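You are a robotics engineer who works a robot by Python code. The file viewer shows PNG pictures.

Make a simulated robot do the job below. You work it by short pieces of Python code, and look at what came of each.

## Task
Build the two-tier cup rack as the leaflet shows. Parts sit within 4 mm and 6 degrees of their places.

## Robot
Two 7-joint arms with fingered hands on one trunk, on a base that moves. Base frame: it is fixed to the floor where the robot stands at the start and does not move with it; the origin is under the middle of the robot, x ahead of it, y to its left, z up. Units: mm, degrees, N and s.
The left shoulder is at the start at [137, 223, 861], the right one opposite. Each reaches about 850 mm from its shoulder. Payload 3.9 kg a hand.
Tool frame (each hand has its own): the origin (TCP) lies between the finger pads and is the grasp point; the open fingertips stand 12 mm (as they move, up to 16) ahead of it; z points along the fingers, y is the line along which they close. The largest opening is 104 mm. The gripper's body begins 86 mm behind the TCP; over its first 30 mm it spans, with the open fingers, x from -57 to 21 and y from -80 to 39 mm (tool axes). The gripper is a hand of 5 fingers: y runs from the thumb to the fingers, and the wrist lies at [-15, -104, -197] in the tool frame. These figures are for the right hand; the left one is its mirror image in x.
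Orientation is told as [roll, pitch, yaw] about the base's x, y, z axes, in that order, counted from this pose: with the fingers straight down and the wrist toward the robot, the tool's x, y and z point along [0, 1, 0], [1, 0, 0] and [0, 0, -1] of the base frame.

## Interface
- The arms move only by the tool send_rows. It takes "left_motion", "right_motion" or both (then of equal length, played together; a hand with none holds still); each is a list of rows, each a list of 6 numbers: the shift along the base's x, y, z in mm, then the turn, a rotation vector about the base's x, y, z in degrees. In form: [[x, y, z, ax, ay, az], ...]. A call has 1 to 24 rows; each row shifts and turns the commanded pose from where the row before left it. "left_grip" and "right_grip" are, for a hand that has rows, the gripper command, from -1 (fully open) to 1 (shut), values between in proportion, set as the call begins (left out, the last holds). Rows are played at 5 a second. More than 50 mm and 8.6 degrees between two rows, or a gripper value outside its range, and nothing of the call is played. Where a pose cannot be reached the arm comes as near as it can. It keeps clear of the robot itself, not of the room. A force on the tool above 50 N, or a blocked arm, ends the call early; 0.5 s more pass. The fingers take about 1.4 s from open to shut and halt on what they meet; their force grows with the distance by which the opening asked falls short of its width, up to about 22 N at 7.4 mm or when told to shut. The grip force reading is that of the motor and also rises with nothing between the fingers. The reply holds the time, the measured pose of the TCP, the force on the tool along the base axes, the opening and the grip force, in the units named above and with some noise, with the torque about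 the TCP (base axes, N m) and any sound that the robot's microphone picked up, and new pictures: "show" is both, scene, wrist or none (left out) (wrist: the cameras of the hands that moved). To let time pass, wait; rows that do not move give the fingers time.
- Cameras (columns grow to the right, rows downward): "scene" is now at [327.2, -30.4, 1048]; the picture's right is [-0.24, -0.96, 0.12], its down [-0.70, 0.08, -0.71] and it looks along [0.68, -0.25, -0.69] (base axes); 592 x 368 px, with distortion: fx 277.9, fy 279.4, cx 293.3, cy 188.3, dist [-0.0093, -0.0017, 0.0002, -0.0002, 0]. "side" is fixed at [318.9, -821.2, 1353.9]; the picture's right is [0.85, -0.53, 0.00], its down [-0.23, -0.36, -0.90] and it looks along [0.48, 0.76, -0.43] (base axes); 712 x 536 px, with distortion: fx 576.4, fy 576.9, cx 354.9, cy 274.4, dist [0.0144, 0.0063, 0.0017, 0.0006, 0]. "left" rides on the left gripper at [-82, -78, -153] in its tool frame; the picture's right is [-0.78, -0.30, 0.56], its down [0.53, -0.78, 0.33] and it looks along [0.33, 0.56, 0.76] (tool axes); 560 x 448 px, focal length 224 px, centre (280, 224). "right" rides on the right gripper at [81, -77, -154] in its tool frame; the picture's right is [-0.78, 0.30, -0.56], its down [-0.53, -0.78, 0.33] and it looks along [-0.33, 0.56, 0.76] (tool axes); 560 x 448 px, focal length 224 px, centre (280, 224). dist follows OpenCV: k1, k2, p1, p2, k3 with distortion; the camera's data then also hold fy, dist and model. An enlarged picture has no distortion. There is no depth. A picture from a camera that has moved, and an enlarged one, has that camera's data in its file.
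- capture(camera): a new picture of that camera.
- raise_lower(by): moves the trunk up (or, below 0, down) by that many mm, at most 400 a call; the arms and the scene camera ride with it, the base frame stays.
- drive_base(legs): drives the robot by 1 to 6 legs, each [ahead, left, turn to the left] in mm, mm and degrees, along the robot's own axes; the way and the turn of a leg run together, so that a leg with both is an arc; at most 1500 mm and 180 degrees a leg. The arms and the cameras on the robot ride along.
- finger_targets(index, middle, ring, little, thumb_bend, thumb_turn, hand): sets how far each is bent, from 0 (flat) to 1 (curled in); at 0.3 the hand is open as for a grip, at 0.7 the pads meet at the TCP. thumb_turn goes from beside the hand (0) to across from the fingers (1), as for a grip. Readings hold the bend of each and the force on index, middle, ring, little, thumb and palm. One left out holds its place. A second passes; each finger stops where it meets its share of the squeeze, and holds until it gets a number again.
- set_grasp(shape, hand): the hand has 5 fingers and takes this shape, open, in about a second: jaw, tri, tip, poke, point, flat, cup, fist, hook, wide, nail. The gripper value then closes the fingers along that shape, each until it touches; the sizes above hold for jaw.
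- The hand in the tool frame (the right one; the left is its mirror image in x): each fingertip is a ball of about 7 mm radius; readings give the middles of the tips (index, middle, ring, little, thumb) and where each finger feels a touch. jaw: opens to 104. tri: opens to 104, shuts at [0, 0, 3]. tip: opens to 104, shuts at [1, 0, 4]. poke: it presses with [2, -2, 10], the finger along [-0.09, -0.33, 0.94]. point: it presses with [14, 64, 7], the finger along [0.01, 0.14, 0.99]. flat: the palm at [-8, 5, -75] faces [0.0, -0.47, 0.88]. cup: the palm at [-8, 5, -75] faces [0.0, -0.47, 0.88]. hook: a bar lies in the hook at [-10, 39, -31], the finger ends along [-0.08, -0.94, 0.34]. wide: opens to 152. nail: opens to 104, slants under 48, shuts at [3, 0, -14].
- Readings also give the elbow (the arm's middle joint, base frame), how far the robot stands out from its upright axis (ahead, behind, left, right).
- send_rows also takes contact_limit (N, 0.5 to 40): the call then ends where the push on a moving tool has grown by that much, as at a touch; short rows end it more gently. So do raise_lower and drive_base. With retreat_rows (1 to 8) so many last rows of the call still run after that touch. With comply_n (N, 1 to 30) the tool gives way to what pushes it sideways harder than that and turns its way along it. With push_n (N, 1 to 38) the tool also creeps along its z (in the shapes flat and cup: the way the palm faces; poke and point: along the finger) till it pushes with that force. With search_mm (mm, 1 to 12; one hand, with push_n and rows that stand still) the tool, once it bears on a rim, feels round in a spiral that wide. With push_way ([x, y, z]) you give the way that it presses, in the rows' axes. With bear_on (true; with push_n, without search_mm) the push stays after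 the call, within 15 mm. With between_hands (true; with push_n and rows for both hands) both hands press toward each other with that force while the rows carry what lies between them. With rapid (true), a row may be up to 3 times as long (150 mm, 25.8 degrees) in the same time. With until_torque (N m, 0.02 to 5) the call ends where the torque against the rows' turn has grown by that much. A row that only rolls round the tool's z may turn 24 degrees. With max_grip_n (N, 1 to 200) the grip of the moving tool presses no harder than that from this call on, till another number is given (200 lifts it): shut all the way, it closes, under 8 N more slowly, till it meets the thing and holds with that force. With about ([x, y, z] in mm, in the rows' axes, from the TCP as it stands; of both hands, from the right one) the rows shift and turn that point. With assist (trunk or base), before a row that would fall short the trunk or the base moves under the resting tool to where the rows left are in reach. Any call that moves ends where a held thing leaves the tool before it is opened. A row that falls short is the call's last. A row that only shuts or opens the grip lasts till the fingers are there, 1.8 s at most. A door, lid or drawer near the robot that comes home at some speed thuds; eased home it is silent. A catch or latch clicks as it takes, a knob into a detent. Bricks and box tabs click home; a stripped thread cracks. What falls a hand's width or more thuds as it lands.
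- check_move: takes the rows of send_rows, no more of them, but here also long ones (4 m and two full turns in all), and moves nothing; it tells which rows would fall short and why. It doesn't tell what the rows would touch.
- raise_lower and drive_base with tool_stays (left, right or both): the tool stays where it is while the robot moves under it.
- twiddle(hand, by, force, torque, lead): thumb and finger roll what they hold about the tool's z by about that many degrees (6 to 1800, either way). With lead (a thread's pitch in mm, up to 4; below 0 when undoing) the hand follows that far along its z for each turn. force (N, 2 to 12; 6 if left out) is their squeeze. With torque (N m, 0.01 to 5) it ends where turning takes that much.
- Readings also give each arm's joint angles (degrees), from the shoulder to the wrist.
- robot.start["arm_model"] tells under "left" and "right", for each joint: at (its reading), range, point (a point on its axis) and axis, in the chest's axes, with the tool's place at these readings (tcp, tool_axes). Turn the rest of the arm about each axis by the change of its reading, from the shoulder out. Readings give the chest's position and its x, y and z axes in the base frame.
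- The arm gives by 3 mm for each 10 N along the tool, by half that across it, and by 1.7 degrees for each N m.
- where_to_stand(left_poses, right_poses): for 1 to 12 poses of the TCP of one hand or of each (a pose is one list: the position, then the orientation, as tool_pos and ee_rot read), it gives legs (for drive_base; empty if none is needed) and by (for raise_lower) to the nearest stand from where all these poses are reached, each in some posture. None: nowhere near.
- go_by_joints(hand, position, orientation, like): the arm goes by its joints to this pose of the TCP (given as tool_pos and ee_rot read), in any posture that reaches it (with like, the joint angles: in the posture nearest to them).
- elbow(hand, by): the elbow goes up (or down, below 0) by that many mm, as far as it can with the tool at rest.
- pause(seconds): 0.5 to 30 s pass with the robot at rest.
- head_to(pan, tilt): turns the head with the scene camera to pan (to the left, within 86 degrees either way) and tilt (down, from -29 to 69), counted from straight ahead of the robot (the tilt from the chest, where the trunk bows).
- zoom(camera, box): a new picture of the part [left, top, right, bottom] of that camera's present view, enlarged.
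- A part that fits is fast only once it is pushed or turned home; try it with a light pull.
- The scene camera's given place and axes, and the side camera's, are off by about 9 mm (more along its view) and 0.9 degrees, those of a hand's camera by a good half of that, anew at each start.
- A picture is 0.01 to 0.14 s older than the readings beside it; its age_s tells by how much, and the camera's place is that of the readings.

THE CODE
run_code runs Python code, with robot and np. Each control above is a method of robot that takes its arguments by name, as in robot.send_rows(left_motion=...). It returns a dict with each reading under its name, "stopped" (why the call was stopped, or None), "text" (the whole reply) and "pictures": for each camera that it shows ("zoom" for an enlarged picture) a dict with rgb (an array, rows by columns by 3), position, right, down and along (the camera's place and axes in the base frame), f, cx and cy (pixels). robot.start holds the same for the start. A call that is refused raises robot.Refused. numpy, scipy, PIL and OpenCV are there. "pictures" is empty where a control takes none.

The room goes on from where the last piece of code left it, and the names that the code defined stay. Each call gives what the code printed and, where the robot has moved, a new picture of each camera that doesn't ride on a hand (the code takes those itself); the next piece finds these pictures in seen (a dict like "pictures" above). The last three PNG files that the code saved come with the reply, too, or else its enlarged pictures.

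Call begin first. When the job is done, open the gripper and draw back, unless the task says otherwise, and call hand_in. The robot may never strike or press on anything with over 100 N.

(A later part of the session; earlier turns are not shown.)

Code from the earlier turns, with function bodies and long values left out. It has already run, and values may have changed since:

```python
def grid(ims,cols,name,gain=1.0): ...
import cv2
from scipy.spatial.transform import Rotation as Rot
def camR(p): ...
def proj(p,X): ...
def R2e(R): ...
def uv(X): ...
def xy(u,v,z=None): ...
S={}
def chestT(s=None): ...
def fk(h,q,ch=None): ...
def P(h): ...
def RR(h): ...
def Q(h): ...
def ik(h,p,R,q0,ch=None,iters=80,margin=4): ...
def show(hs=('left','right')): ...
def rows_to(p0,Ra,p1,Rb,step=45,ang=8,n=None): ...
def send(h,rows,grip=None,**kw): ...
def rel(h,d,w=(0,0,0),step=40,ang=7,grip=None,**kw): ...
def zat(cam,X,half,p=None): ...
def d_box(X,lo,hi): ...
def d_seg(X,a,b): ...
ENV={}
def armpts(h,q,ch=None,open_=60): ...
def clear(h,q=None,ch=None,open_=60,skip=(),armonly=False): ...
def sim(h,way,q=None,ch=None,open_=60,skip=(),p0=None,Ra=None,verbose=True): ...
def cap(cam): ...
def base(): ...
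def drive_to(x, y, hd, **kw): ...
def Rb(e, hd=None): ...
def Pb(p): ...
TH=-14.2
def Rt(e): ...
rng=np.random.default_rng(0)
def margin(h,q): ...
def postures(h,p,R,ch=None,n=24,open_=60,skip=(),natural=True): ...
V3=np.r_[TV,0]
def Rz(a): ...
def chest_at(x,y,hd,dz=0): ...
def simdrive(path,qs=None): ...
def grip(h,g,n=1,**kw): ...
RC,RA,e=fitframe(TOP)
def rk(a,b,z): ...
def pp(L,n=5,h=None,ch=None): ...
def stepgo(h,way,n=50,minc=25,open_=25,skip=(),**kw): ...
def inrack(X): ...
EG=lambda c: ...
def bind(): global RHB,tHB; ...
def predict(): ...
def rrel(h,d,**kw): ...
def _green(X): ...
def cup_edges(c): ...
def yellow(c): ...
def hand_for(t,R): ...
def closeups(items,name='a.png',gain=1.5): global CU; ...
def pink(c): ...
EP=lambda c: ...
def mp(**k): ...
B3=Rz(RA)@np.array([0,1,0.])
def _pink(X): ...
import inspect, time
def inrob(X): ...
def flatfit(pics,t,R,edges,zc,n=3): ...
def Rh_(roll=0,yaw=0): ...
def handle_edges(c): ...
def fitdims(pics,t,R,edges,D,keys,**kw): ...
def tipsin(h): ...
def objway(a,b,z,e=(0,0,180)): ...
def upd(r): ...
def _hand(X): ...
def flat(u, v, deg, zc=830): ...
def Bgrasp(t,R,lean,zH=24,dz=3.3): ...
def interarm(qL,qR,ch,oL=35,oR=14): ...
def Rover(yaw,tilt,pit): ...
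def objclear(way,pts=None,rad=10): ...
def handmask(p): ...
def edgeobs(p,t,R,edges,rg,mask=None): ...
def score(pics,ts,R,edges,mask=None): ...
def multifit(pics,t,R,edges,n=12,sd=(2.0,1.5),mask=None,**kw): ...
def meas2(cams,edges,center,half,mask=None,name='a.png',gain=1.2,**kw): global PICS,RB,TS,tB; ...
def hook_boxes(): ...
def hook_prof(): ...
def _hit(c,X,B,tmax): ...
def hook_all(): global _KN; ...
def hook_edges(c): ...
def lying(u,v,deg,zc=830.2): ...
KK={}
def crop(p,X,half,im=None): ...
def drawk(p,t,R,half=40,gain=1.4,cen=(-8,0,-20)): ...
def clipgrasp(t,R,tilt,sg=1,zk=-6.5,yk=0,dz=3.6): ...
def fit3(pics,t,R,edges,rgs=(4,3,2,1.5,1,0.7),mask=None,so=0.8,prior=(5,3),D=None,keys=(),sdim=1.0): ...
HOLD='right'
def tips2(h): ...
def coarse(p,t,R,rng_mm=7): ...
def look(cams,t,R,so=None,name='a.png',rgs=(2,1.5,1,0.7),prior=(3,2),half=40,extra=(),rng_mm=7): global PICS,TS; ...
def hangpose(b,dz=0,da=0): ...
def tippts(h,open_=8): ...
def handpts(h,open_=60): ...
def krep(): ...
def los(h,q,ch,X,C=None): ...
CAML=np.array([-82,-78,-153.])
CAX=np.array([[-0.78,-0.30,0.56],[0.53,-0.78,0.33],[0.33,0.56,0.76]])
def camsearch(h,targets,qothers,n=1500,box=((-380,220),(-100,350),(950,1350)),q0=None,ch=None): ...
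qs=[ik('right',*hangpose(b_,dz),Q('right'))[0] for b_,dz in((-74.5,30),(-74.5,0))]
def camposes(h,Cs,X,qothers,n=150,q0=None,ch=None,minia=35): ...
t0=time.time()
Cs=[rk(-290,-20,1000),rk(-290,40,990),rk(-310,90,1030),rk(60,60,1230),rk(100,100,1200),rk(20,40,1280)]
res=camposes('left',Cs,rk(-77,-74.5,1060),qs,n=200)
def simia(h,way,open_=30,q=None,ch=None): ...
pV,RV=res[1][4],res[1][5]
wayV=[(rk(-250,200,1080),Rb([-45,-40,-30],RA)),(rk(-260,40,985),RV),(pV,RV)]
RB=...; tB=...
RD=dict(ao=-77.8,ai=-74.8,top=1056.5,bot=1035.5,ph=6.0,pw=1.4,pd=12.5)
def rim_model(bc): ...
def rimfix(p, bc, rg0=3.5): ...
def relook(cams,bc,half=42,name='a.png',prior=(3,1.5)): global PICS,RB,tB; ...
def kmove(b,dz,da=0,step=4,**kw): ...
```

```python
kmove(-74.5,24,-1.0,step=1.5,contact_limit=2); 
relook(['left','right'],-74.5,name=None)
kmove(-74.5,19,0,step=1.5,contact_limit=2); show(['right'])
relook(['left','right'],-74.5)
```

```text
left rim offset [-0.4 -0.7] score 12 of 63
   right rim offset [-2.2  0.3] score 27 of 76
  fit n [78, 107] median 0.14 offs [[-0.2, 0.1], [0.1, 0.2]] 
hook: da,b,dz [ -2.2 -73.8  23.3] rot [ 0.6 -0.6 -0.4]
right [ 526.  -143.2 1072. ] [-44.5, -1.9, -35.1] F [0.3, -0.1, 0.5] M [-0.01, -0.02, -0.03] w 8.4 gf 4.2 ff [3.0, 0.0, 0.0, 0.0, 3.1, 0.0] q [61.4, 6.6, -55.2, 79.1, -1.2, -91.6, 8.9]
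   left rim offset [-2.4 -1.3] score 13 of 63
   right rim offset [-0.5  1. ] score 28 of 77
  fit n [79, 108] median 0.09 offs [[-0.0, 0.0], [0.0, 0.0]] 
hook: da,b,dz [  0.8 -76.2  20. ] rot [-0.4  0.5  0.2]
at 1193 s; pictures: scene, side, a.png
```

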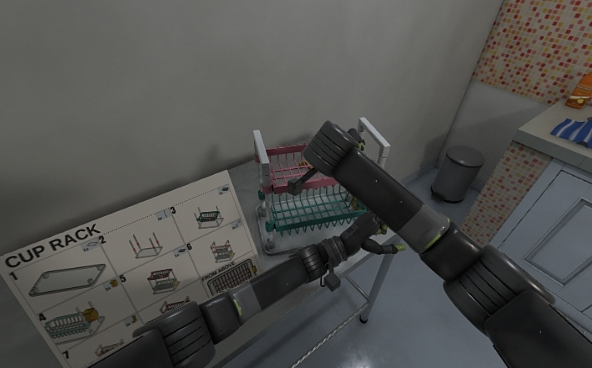

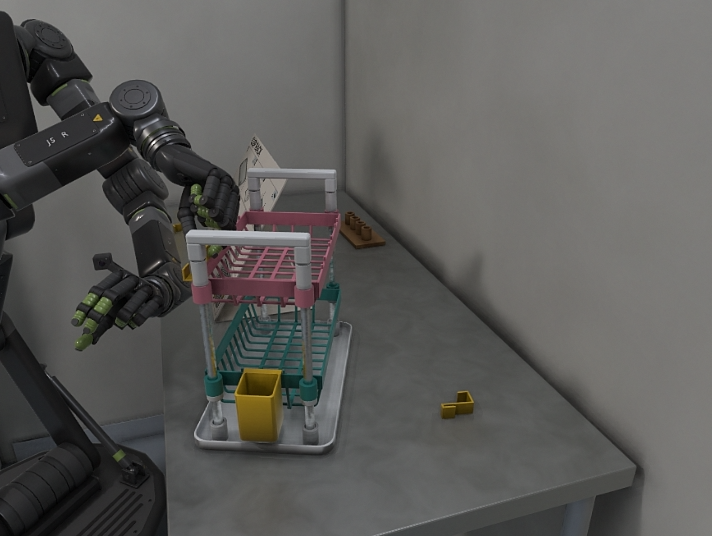

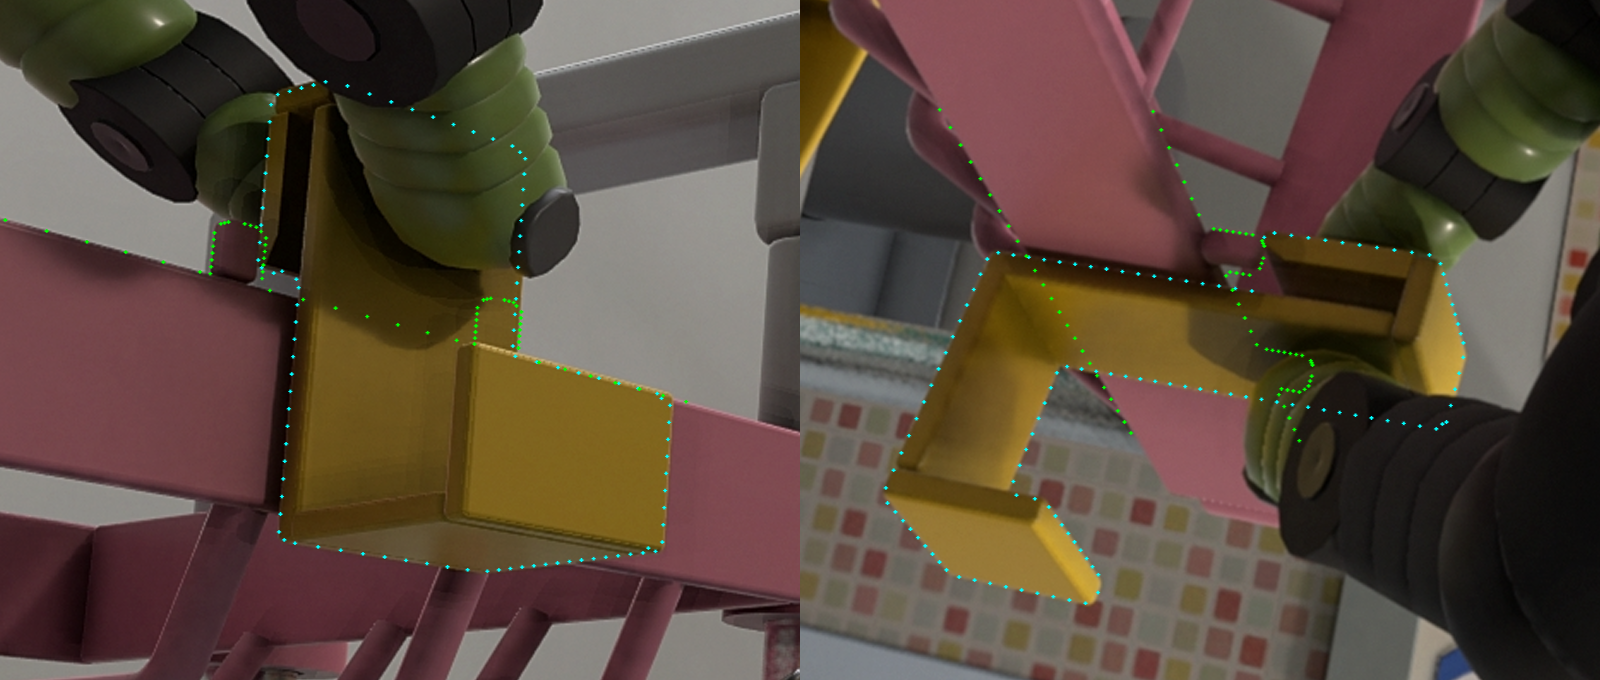

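```python
_pinkm=pink
def pink(c): return ((c[...,0]>1.25*c[...,1]+2)&(c[...,2]>0.85*c[...,1])).astype(np.float32)
RD.update(pw=1.3,ph=5.7)
kmove(-74.5,18,0,step=1.5,contact_limit=2)
r=rel('right',[0,0,-7],step=1.5,contact_limit=2); upd(robot.pause(seconds=0.8)); show(['right'])
relook(['left','right'],-74.5)
```

```text
right [ 527.7 -142.  1062.5] [-44.1, -2.5, -35.6] F [-0.1, 0.3, -1.6] M [0.04, 0.0, 0.02] w 8.4 gf 3.6 ff [3.0, 0.1, 0.0, 0.0, 3.0, 0.0] q [60.4, 6.5, -55.4, 78.9, -2.2, -91.0, 10.3]
   left rim offset [-0.6 -0.8] score 17 of 63
   right rim offset [-1.5  1.2] score 29 of 80
  fit n [57, 104] median 0.12 offs [[-0.1, 0.0], [0.0, 0.1]] 
hook: da,b,dz [ -0.7 -72.8  11.4] rot [ 0.5 -0.1 -0.5]
at 1197 s; pictures: scene, side, a.png
```

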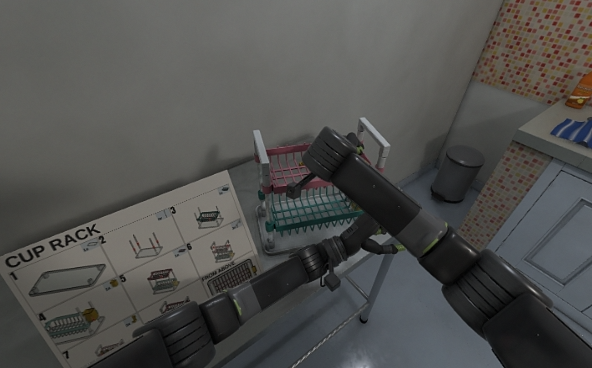

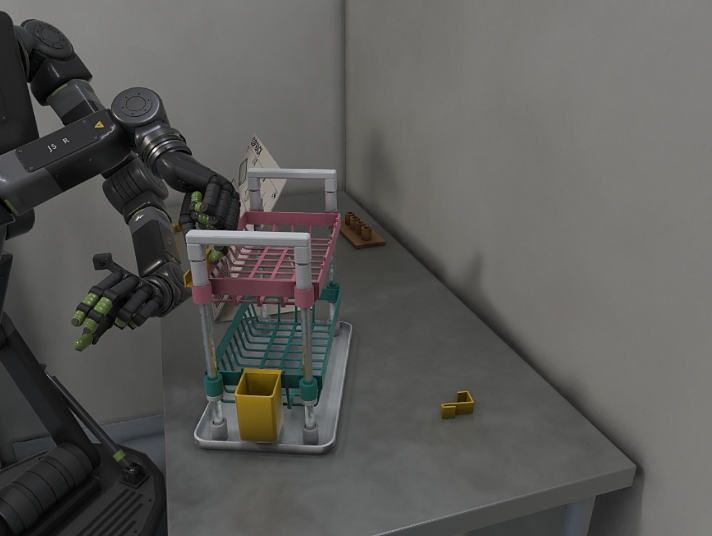

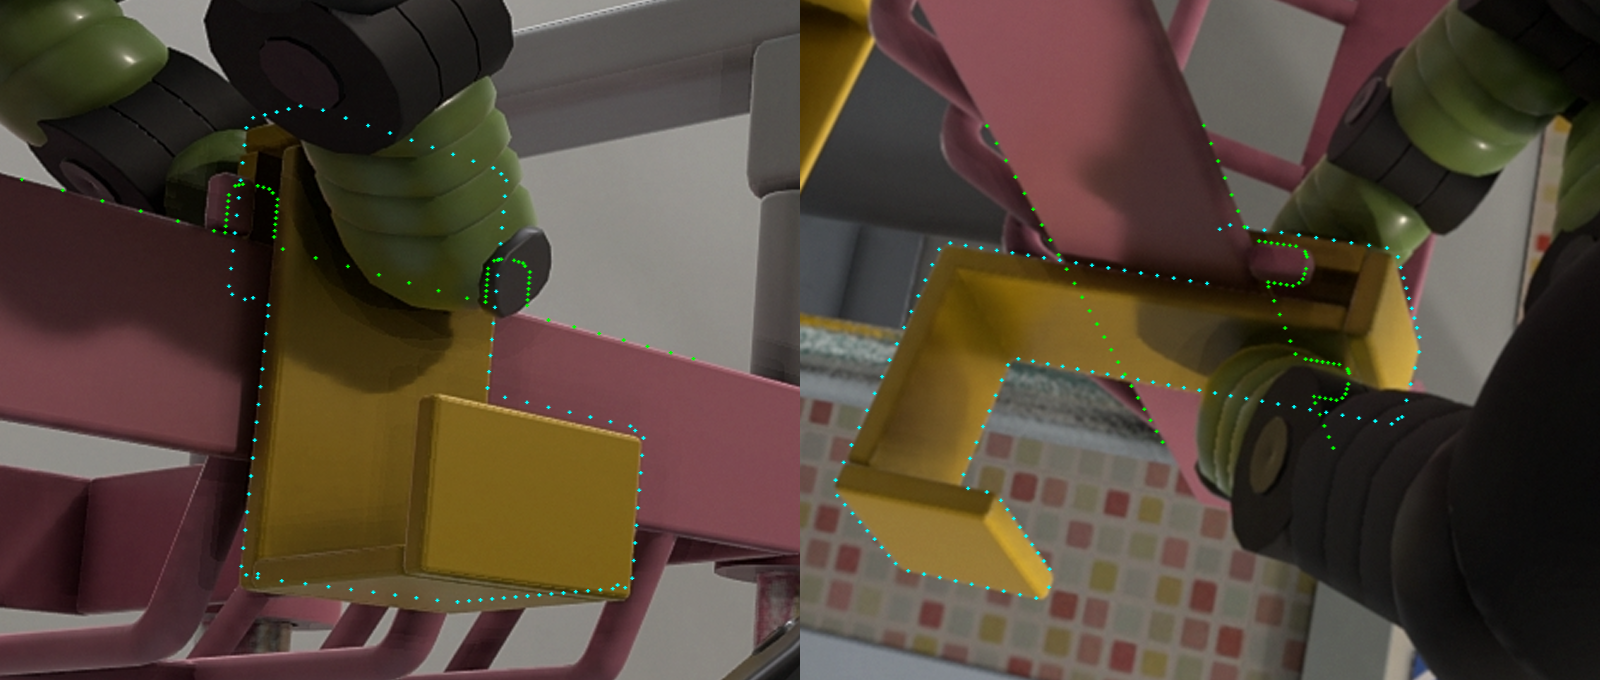

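```python
FIXO={'left':np.array([-2.45,-1.35])}
_rimfix=rimfix
def relook(cams,bc,half=42,name='a.png',prior=(3,1.5)):
    global tB,RB,PICS,LASTO
    t,R=predict(); cen=(t+R@[-8,0,-20]+rk(-77,bc,1052))/2; PICS=[];EDS=[]; LASTO={}
    for c in cams:
        z=zat(c,cen,half*1.2)
        if c in FIXO:
            p=dict(z); p['position']=z['position']-camR(z)[:,:2]@FIXO[c]; ed=rim_model(bc); ed(Rz(-RA)@(p['position']-np.r_[RC,0]))
        else:
            p,best,ed=rimfix(z,bc); print('  ',c,'rim offset',best[1].round(1),'score',int(best[0]),'of',best[2]); LASTO[c]=best[1]
        PICS.append(p); EDS.append(ed)
    tB,RB,ts=fit3(PICS,t,R,hook_edges,rgs=(2,1.5,1,0.7,0.5),mask=yellow,so=0.25,prior=prior,o0=[coarse(p,t,R) for p in PICS]); bind(); krep()
    ims=[]
    for p,x,ed in zip(PICS,ts,EDS):
        q0=proj(p,cen)[0]; s=half*p['f']/((cen-p['position'])@camR(p)[:,2]); N=400
        im=cv2.warpAffine(np.clip(p['rgb'].astype(float)*1.5,0,255).astype(np.uint8),np.array([[N/s,0,N-q0[0]*N/s],[0,N/s,N-q0[1]*N/s]]),(2*N,2*N),flags=cv2.INTER_CUBIC)[60:-60]
        for X,col in((hook_edges(RB.T@(p['position']-x))[0]@RB.T+x,(0,255,255)),(ed(None)[0]@Rz(RA).T+np.r_[RC,0],(0,255,0))):
            for q in proj(p,X):
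                q=(q-q0)*N/s+N-[0,60]; cv2.circle(im,(int(round(q[0]*8)),int(round(q[1]*8))),8,col,-1,cv2.LINE_AA,3)
        ims.append(im)
    if name: grid(ims,min(2,len(ims)),name)
r=rel('right',[0,0,-4],step=1.5,contact_limit=2); upd(robot.pause(seconds=0.8)); show(['right'])
relook(['left','right'],-74.5)
```

```text
right [ 526.2 -141.6 1059.6] [-44.1, -2.5, -35.6] F [0.6, 0.5, -0.2] M [-0.03, 0.03, 0.01] w 8.3 gf 4.3 ff [3.2, 0.1, 0.0, 0.0, 3.0, 0.0] q [60.0, 6.6, -55.5, 79.0, -2.4, -90.7, 10.5]
   right rim offset [-1.3  1. ] score 29 of 80
  fit n [64, 101] median 0.08 offs [[-0.0, 0.0], [0.0, 0.0]] 
hook: da,b,dz [ -0.4 -75.1   7.1] rot [-0.  -0.4  0.1]
at 1199 s; pictures: scene, side, a.png
```

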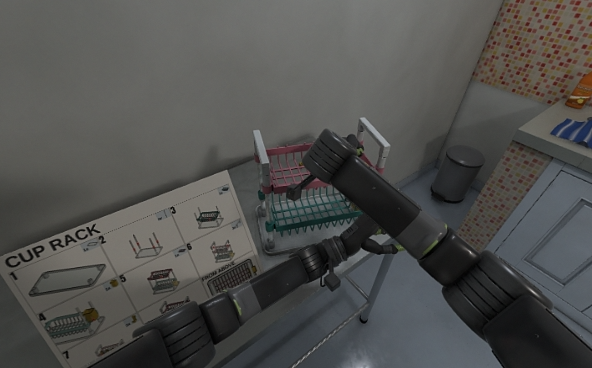

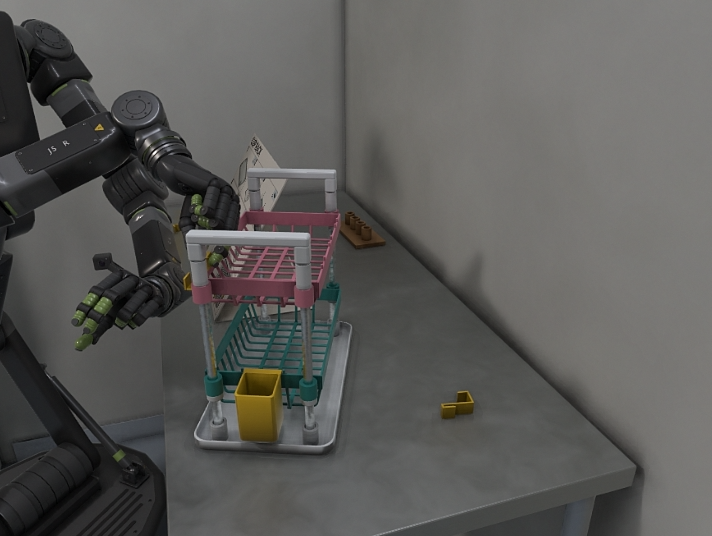

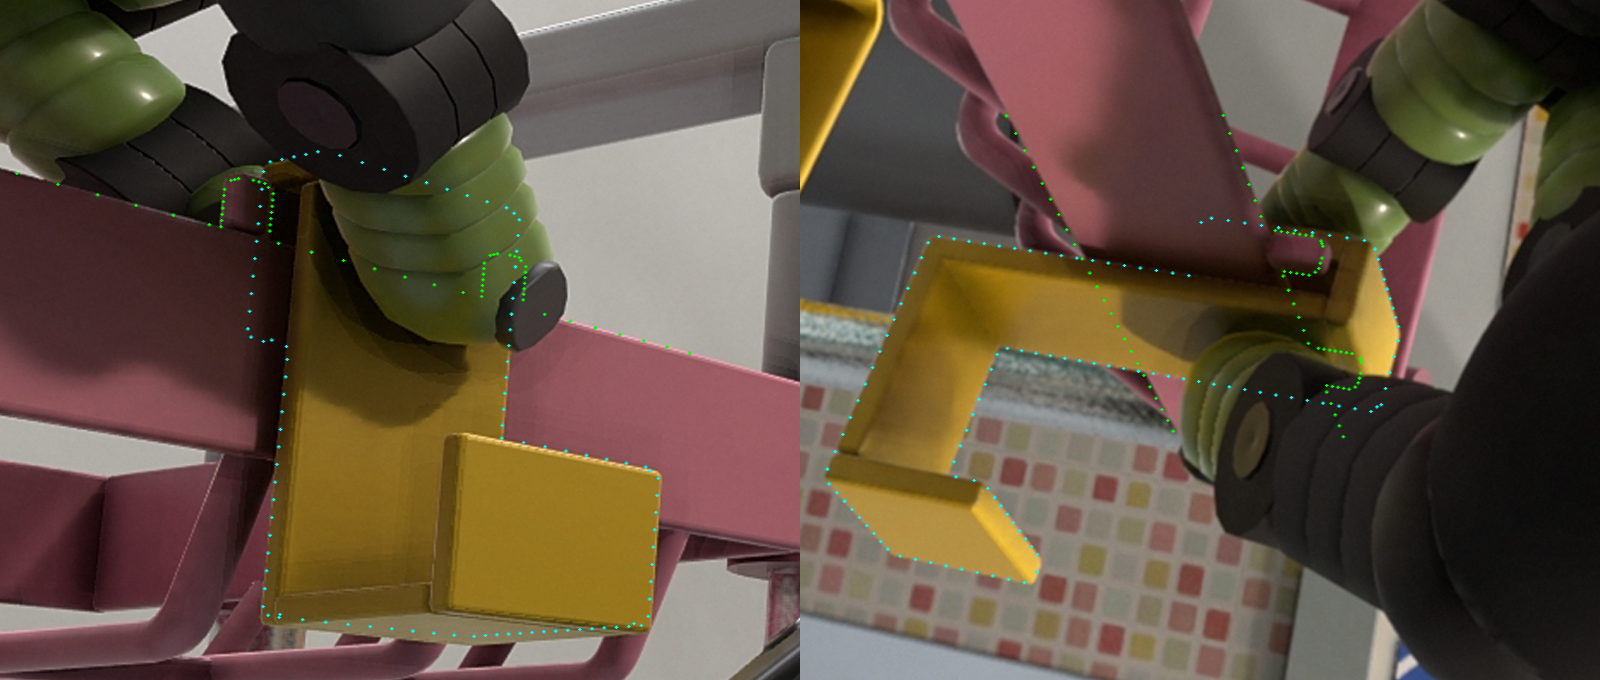

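```python
r=rel('right',np.array([0,0,-1.0])+0.7*B3,step=1.5,contact_limit=2)
r=rel('right',[0,0,-7.5],step=1.2,contact_limit=1.8); upd(robot.pause(seconds=0.8)); show(['right']); print(S['right_mean force'])
relook(['left','right'],-74.5)
```

```text
STOPPED: stopped in row 7 (right hand): the force on the tool changed by as much as was asked; the commanded pose now lies on the row's line, as far along as the tool got
right [ 528.6 -140.  1052.5] [-44.1, -2.5, -35.6] F [0.3, -0.6, 0.8] M [-0.01, 0.02, 0.03] w 7.7 gf 4.0 ff [3.5, 0.0, 0.0, 0.1, 3.6, 0.0] q [59.4, 6.4, -55.8, 78.3, -2.8, -89.9, 10.9]
[0.01, 0.09, 1.34]
   right rim offset [-0.3  0.5] score 32 of 81
  fit n [70, 99] median 0.1 offs [[-0.0, 0.0], [0.0, 0.0]] 
hook: da,b,dz [ -0.1 -73.9   0.8] rot [-0.3 -0.3  1.6]
at 1203 s; pictures: scene, side, a.png
```

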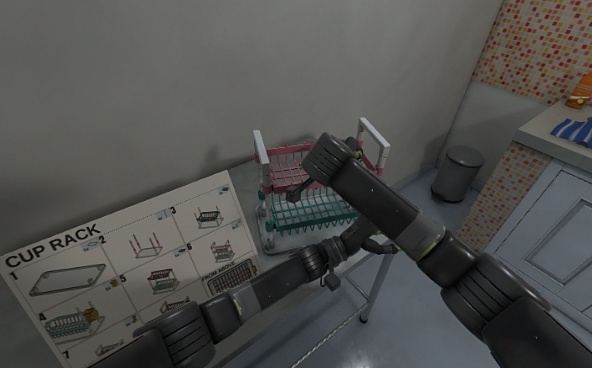

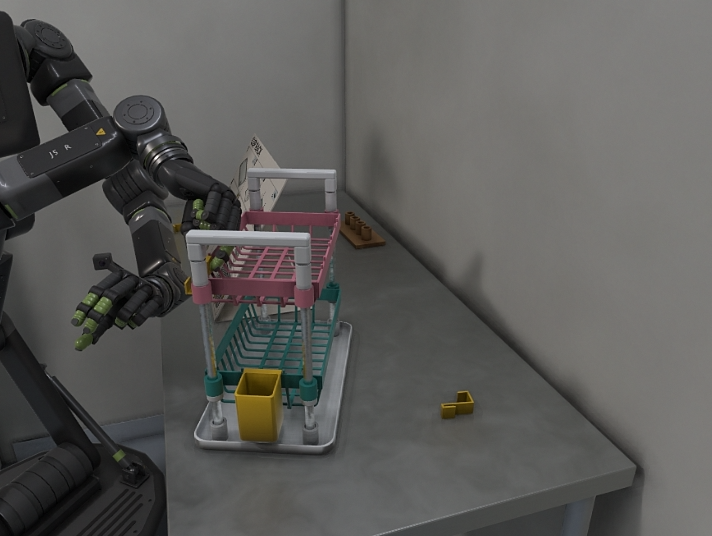

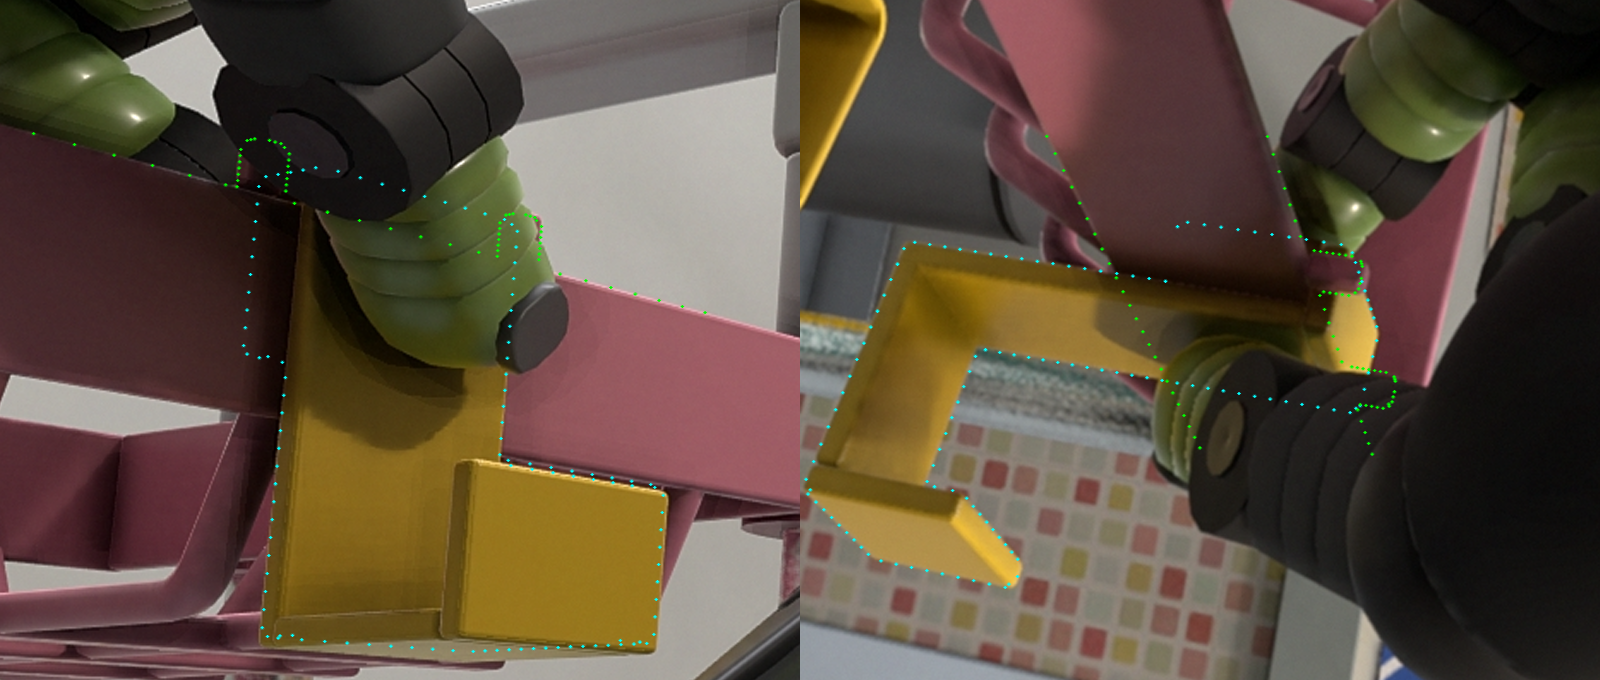

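```python
tK,RK=tB.copy(),RB.copy()
grip('right',0.6,n=5); show(['right'])
r=rel('right',np.array([0,0,22.])+6*B3,step=3,contact_limit=2); rel('right',np.array([0,0,25.])+10*B3,step=8)
tB,RB=tK,RK; bind()
relook(['left','right'],-74.5)
```

```text
right [ 527.7 -142.3 1051.9] [-44.1, -2.5, -35.6] F [0.1, 0.6, 0.0] M [0.0, 0.02, -0.01] w 21.3 gf 0.1 ff [0.0, 0.0, 0.0, 0.0, 0.0, 0.0] q [59.4, 6.5, -55.8, 78.4, -2.8, -89.9, 11.0]
   right rim offset [-0.2  0.9] score 45 of 72
  fit n [99, 115] median 0.08 offs [[0.1, -0.1], [-0.1, -0.1]] 
hook: da,b,dz [ -0.1 -74.8   0.3] rot [ 0.3 -1.9  0.9]
at 1208 s; pictures: scene, side, a.png
```

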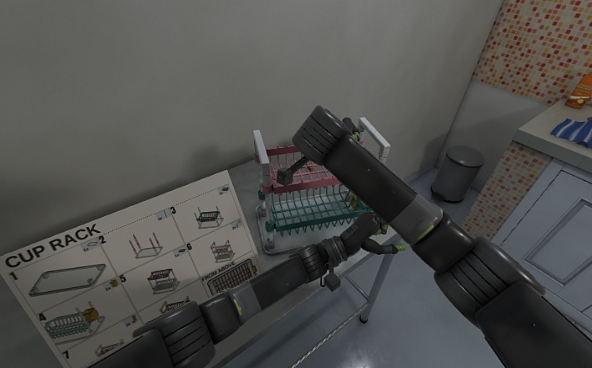

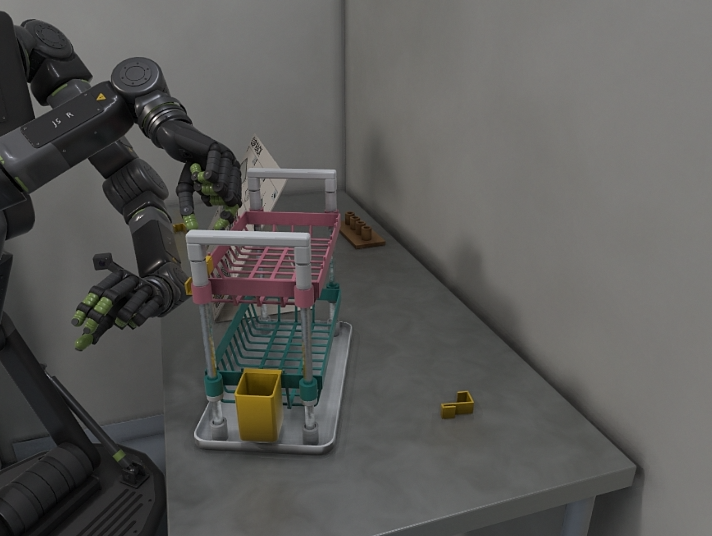

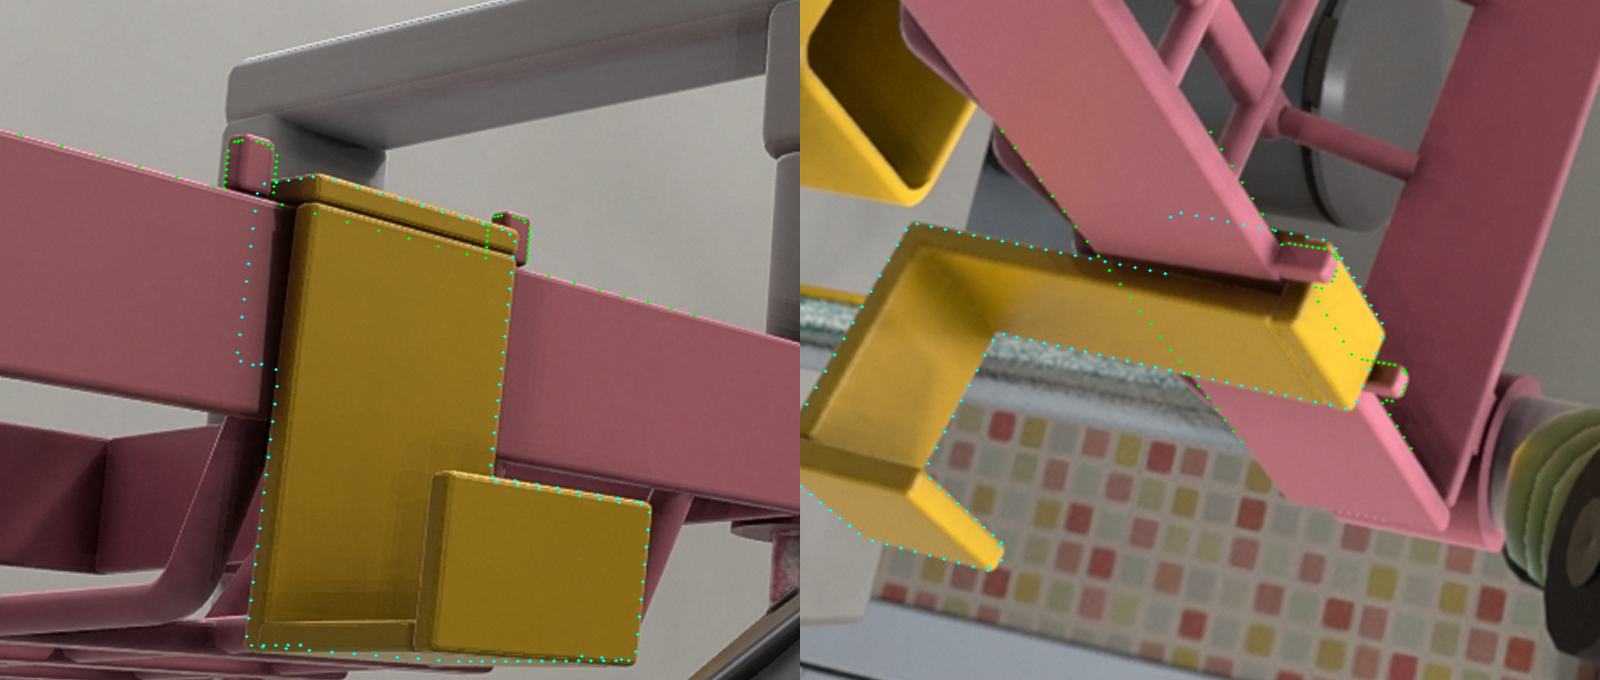

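```python
wayB=[(rk(-260,40,985),RV),(rk(-270,200,1080),Rb([-45,-40,-30],RA)),(Pb([420,170,1220]),Rb([0,-25,-25]))]
if simia('left',wayB): stepgo('left',wayB,n=60,open_=30,minc=30,step=25)
wayR=[(rk(-160,-70,1170),Rb([-25,-20,5],RA)),(Pb([450,-200,1190]),Rb([0,-30,10]))]
if simia('right',wayR,open_=20): stepgo('right',wayR,n=60,open_=20,step=25)
pg,Rg=clipgrasp(*KK[1],45)
for (u,v,hd_,dz) in [(-400,900,20,-100),(-400,950,10,-100),(-420,800,35,-100),(-440,730,30,-100),(-380,850,45,-100),(-450,900,0,-100)]:
    g=(*xy(u,v,0)[:2],TH+hd_); ch=chest_at(*g,dz); L=postures('right',pg,Rg,ch,n=8,open_=25,skip=('table',)); print(u,v,hd_); pp(L,2,'right',ch)
    if L: print('     ',{k:v for k,v in clear('right',L[0][0],ch,25).items() if v[0]<60})
```

```text
err 0.006 interarm 65 q [ 66.  63. -42. 137.  59. -70.  44.] {'table': 57, 'leaflet': 37, 'posts': 95, 'green': 79, 'pink': 78}
 at [-44. 455. 986.] elbow [  32.  945. 1008.] q [ 24.  29. -56.  88.   1.  34.  68.] {'table': (61, 9), 'leaflet': (38, 9)}
 at [   9.  602. 1078.] elbow [  30. 1124. 1099.] q [ -2.  60. -25. 137.  12. -10.  71.] {}
 at [ 104.  611. 1220.] elbow [ 142. 1031. 1217.] q [ 66.  62. -41. 138.  59. -72.  45.] {}
err 0.001 interarm 104 q [ 35.  29.  -8. 139.  28. -96.  24.] {'posts': 74, 'pink': 39, 'handles': 67}
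 at [   8.  314. 1171.] elbow [-330.  345. 1098.] q [ 53.  19. -36. 115.  12. -96.  13.] {}
 at [-121.  316. 1190.] elbow [-433.  354. 1045.] q [ 34.  29.  -8. 140.  28. -96.  24.] {}
-400 900 20
   [ 22.  26. -36. 103.  31. -49.  64.] margin 41 clear 40 leaflet ('elbow', [-149.0, 614.0, 901.0])
   [ 15.  15. -23. 103.  30. -57.  48.] margin 38 clear 40 leaflet ('elbow', [-193.0, 660.0, 869.0])
      {'table': (1, 23), 'leaflet': (-10, 17)}
-400 950 10
   [ 62.  38. -91.  99.  29. -26. 102.] margin 45 clear 40 leaflet ('elbow', [-87.0, 590.0, 1044.0])
   [ 54.  38. -80.  99.  35. -30.  90.] margin 45 clear 40 leaflet ('elbow', [-103.0, 589.0, 1016.0])
      {'table': (1, 23), 'leaflet': (-10, 17)}
-420 800 35
   [ 14.   0.  -5. 100.  16. -60.  43.] margin 23 clear 40 leaflet ('elbow', [-206.0, 679.0, 858.0])
   [ 33.  36. -51. 100.  19. -46.  95.] margin 44 clear 40 leaflet ('elbow', [-51.0, 568.0, 950.0])
      {'table': (1, 23), 'leaflet': (-10, 17)}
-440 730 30
   [ 32.   7. -31.  80.  18. -49.  64.] margin 30 clear 40 leaflet ('elbow', [-146.0, 612.0, 904.0])
   [ 66.  25. -91.  80.  20. -35. 122.] margin 48 clear 40 leaflet ('elbow', [-21.0, 576.0, 1046.0])
      {'table': (1, 23), 'leaflet': (-10, 17)}
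-380 850 45
   [ -3.  -2.  10. 120.  18. -65.  37.] margin 21 clear 40 leaflet ('elbow', [-221.0, 707.0, 844.0])
   [ 27.  60. -59. 120.   3. -47. 125.] margin 24 clear 39 leaflet ('elbow', [41.0, 569.0, 1018.0])
      {'table': (1, 23), 'leaflet': (-10, 17)}
-450 900 0
   [ 38.   2. -41.  73.  44. -48.  36.] margin 25 clear 40 leaflet ('elbow', [-229.0, 683.0, 921.0])
   [ 33.  -4. -30.  73.  39. -54.  28.] margin 19 clear 40 leaflet ('elbow', [-248.0, 714.0, 909.0])
      {'table': (1, 23), 'leaflet': (-10, 17)}
at 1226 s; pictures: scene, side
```

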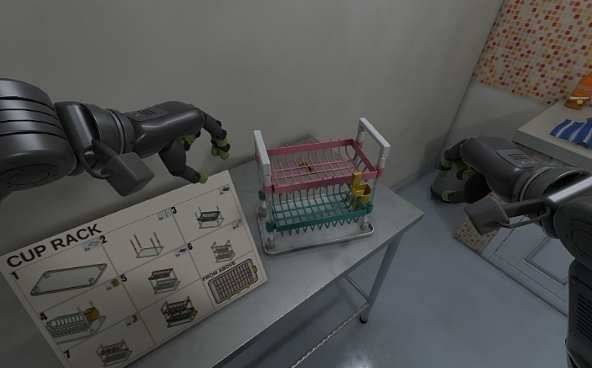

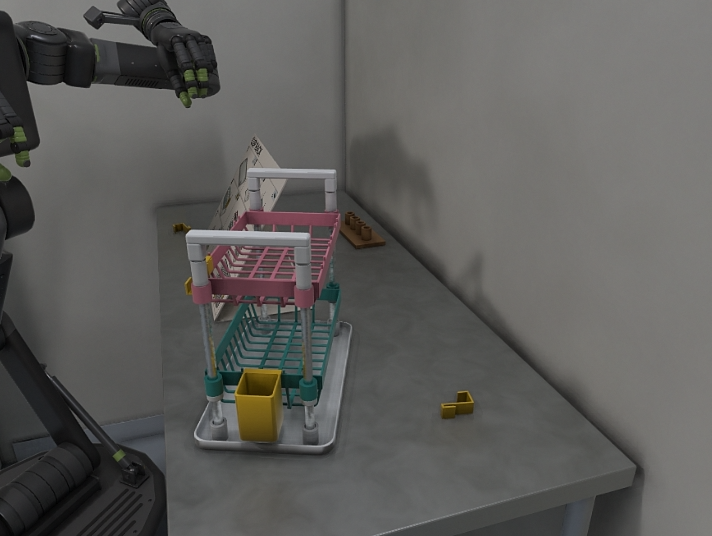

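```python
def _hooks(X):
    L=(np.atleast_2d(X)-np.r_[RC,0])@Rz(RA); return np.min([d_box(L,np.array([-107,b-10,1011]),np.array([-71,b+10,1060])) for b in HK],axis=0)
HK=[-74.5]; ENV['hooks']=_hooks
b=base(); w1=(*xy(-470,600,0)[:2],b[2]); w2=(w1[0],w1[1],TH+10)
if simdrive([w1,w2])>50:
    drive_to(*w1); drive_to(*w2)
    wl=[(Pb([400,170,1080]),Rb([5,-45,-20]))]
    if simia('left',wl): stepgo('left',wl,n=100,open_=30)
    print(inrob(S['left_elbow']),Q('left'))
```

```text
drive clearance {('left', 'wallL'): (124, 4), ('left', 'leaflet'): (115, 4), ('left', 'handles'): (138, 24)}
base [ 69.9 305.9 -56.3] uv [-469.64  600.03] out [475.0, 305.0, 581.0, 450.0]
base [ 70.7 308.9  -5.9] uv [-469.6   603.13] out [474.0, 305.0, 583.0, 449.0]
err 0.097 interarm 237 q [  99.   64. -138.  143.  -35.  -67.  112.] {}
[ 163.3   503.55 1218.9 ] [ 65.3  62.6 -40.8 137.5  58.7 -71.2  44.7]
at 1231 s; pictures: scene, side
```

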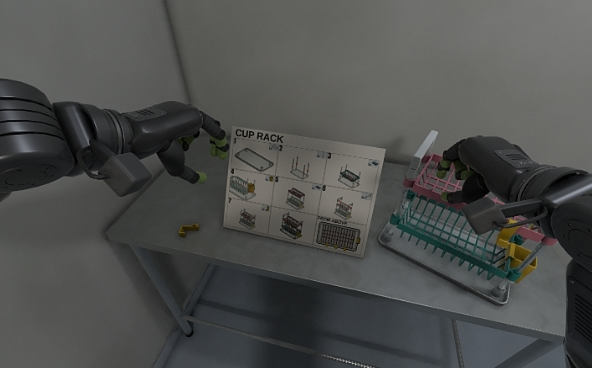

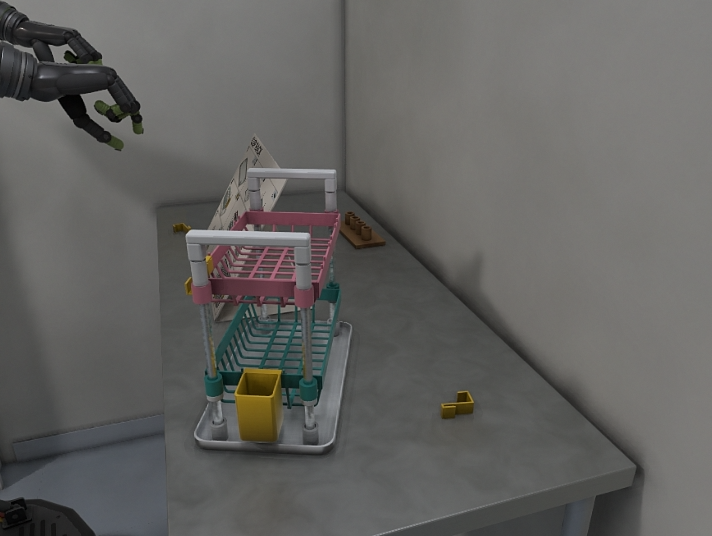

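```python
wl=[(Pb([460,230,1100]),Rb([5,-40,-20]))]
if simia('left',wl): stepgo('left',wl,n=100,open_=30)
for k in range(3):
    if inrob(S['left_elbow'])[2]<1000: break
    upd(robot.elbow(hand='left',by=-min(100,inrob(S['left_elbow'])[2]-975))); print(inrob(S['left_elbow']),Q('left').round(0))
standF=(*xy(-420,780,0)[:2],TH+25); b=base()
print(simdrive([(b[0],b[1],standF[2]),standF]))
ch=chest_at(*standF)
pg0,Rg0=clipgrasp(*KK[1],0)
t1n,R1n=lying(95,1115,-85); pg1,Rg1=clipgrasp(t1n,R1n,45)
q,e,w=sim('right',[(pg0+[0,0,150],Rg0),(pg0,Rg0),(clipgrasp(t1n,R1n,0))],ch=ch,open_=25,skip=('table',)); print(uv(fk('right',q,ch)[2][3]))
q,e,w=sim('right',[(pg1+[0,0,50],Rg1),(pg1,Rg1)],q=q,ch=ch,open_=25,skip=('table',)); print(uv(fk('right',q,ch)[2][3]),interarm(Q('left'),q,ch))
```

```text
err 0.0 interarm 243 q [ 27.  73. -41. 134.   3. -40.  67.] {}
 at [ -50.  900. 1101.] elbow [-480. 1138. 1185.] q [ 26.  74. -39. 134.   4. -40.  67.] {}
[  50.04  484.71 1085.8 ] [  6.  55. -11. 134.  20. -44.  35.]
[ 51.21 368.32 983.2 ] [  4.  27.   6. 134.  33. -58.   0.]
drive clearance {('left', 'wallL'): (87, 22), ('right', 'hooks'): (129, 4)}
87
sim right err 0.083 q [ 64. -22. -90.  18.  33. -55.  82.] {'wallL': (119, 10), 'leaflet': (42, 22)}
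[-137.33  819.17 1140.1 ]
sim right err 0.0 q [ 52.   3. -82.  50.   4. -28. 124.] {'leaflet': (55, 15)}
[ -83.43  691.65 1071.71] (158, (np.int64(23), np.int64(10)))
at 1235 s; pictures: scene, side
```

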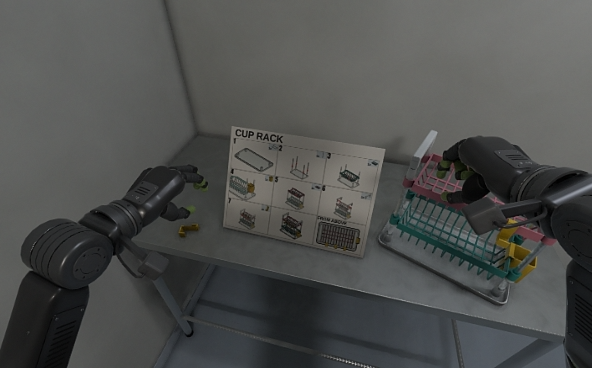

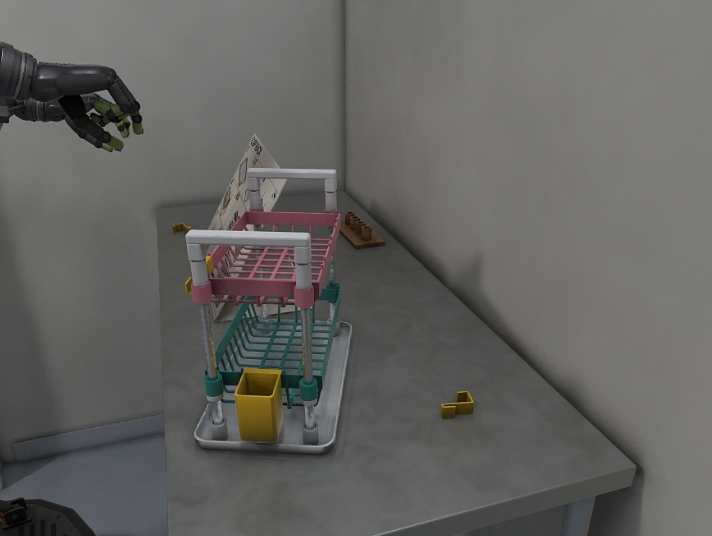

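```python
t1n,R1n=lying(85,1090,-85)
for (u,v,hd_,dz,tl) in [(-370,800,22,0,15),(-370,800,22,-80,15),(-350,820,18,-80,10),(-380,780,30,-80,15)]:
    g=(*xy(u,v,0)[:2],TH+hd_); print(u,v,hd_,dz,tl); b=base(); simdrive([(b[0],b[1],g[2]),g]); ch=chest_at(*g,dz)
    pg0,Rg0=clipgrasp(*KK[1],tl); pg1,Rg1=clipgrasp(t1n,R1n,45)
    q,e,w=sim('right',[(pg0+[0,0,150],Rg0),(pg0,Rg0),(clipgrasp(t1n,R1n,tl))],ch=ch,open_=25,skip=('table',)); print(uv(fk('right',q,ch)[2][3]),interarm(Q('left'),q,ch))
    q,e,w=sim('right',[(pg1+[0,0,50],Rg1),(pg1,Rg1)],q=q,ch=ch,open_=25,skip=('table',)); print(uv(fk('right',q,ch)[2][3]),interarm(Q('left'),q,ch))
```

```text
-370 800 22 0 15
drive clearance {('left', 'wallL'): (85, 22), ('right', 'pink'): (147, 4), ('right', 'hooks'): (130, 4)}
sim right err 0.0 q [ 32. -15. -40.  62. -16. -65.  69.] {'leaflet': (23, 17)}
[-148.54  749.63 1013.16] (75, (np.int64(27), np.int64(10)))
sim right err 0.0 q [ 20.  -6. -34.  71.  -4. -37.  72.] {'leaflet': (40, 15)}
[-177.54  685.42  972.45] (146, (np.int64(27), np.int64(10)))
-370 800 22 -80 15
drive clearance {('left', 'wallL'): (85, 22), ('right', 'pink'): (147, 4), ('right', 'hooks'): (130, 4)}
sim right err 0.0 q [ 36. -13. -42.  73. -11. -79.  67.] {'leaflet': (23, 17)}
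[-127.46  750.25  945.41] (29, (np.int64(23), np.int64(10)))
sim right err 0.0 q [ 23.  -5. -34.  84.  -2. -51.  71.] {'leaflet': (40, 15)}
[-164.8   685.12  897.02] (116, (np.int64(23), np.int64(10)))
-350 820 18 -80 10
drive clearance {('left', 'wallL'): (67, 4), ('right', 'leaflet'): (138, 23), ('right', 'pink'): (148, 4), ('right', 'hooks'): (135, 4)}
sim right err 0.0 q [ 37. -15. -48.  74. -11. -84.  66.] {'leaflet': (30, 22)}
[-116.59  762.87  947.88] (7, (np.int64(27), np.int64(10)))
sim right err 0.0 q [ 21.  -4. -39.  88.  -1. -52.  72.] {'leaflet': (40, 15)}
[-161.31  684.27  892.04] (111, (np.int64(19), np.int64(10)))
-380 780 30 -80 15
drive clearance {('left', 'wallL'): (59, 26), ('right', 'leaflet'): (148, 4), ('right', 'posts'): (143, 4), ('right', 'pink'): (133, 4), ('right', 'handles'): (141, 4), ('right', 'hooks'): (118, 4)}
sim right err 0.0 q [ 36.  -9. -37.  74. -12. -80.  68.] {'leaflet': (23, 17)}
[-117.26  747.07  942.26] (79, (np.int64(23), np.int64(10)))
sim right err 0.0 q [ 22.  -3. -29.  86.  -4. -52.  74.] {'leaflet': (40, 15)}
[-152.99  678.68  894.43] (159, (np.int64(23), np.int64(10)))
at 1235 s; pictures: none, as the robot has not moved
```

```python
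wl=[(Pb([460,230,1170]),Rb([5,-45,-20]))]
if simia('left',wl): stepgo('left',wl,n=100,open_=30)
standF=(*xy(-370,800,0)[:2],TH+22); b=base()
if simdrive([(b[0],b[1],standF[2]),standF])>50:
    drive_to(*standF); upd(robot.head_to(pan=8,tilt=52))
    grip('right',0.5,n=3,max_grip_n=6)
    pg0,Rg0=clipgrasp(*KK[1],10)
    wr=[(xy(40,960,1060),Rg0),(pg0-50*Rg0[:,2]+8*V3,Rg0)]
    if simia('right',wr,open_=25) or True: stepgo('right',wr,n=60,open_=25,step=25,minc=25)
    HOLD='right'; tB,RB=look(['scene','right'],*KK[1],extra=[cap('right')['rgb']]); print(uv(tB),uv(KK[1][0]),(Rz(-TH)@RB).round(2)[:,2]); print(clear('right',open_=25),clear('left')['wallL'])
```

```text
err 0.0 interarm 289 q [ 13.  28.   7. 138.  34. -64.   5.] {}
 at [ -49.  894. 1171.] elbow [-433.  988.  993.] q [ 13.  28.   6. 138.  34. -64.   5.] {}
drive clearance {('left', 'wallL'): (72, 4), ('right', 'pink'): (148, 4), ('right', 'hooks'): (130, 4)}
base [208.3 469.3   8.2] uv [-375.55  792.39] out [496.0, 305.0, 451.0, 449.0]
err 0.0 interarm 109 q [ 32.  -3. -44.  82.  -5. -78.  58.] {'table': 49, 'leaflet': 46}
 at [  40.  960. 1059.] elbow [ -30.  648. 1069.] q [  49.   10.  -49.  114.   17. -111.   68.] {}
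 at [  78. 1035.  885.] elbow [ -58.  666. 1042.] q [ 44.   6. -63.  83.   9. -79.  75.] {'table': (51, 23), 'leaflet': (48, 22)}
  fit n [122, 112] median 0.09 offs [[-0.7, -1.2], [0.0, 0.1]] 
[  77.77 1028.94  829.28] [  78.14 1030.89  829.75] [ 0.24 -0.97  0.  ]
{'table': (51, 23), 'wall': (448, 17), 'wallL': (223, 10), 'leaflet': (48, 22), 'stand': (345, 19), 'posts': (233, 4), 'green': (251, 4), 'counter': (1377, 0), 'pink': (228, 4), 'handles': (228, 4), 'hooks': (319, 4)} (73, 4)
at 1250 s; pictures: scene, side, a.png
```

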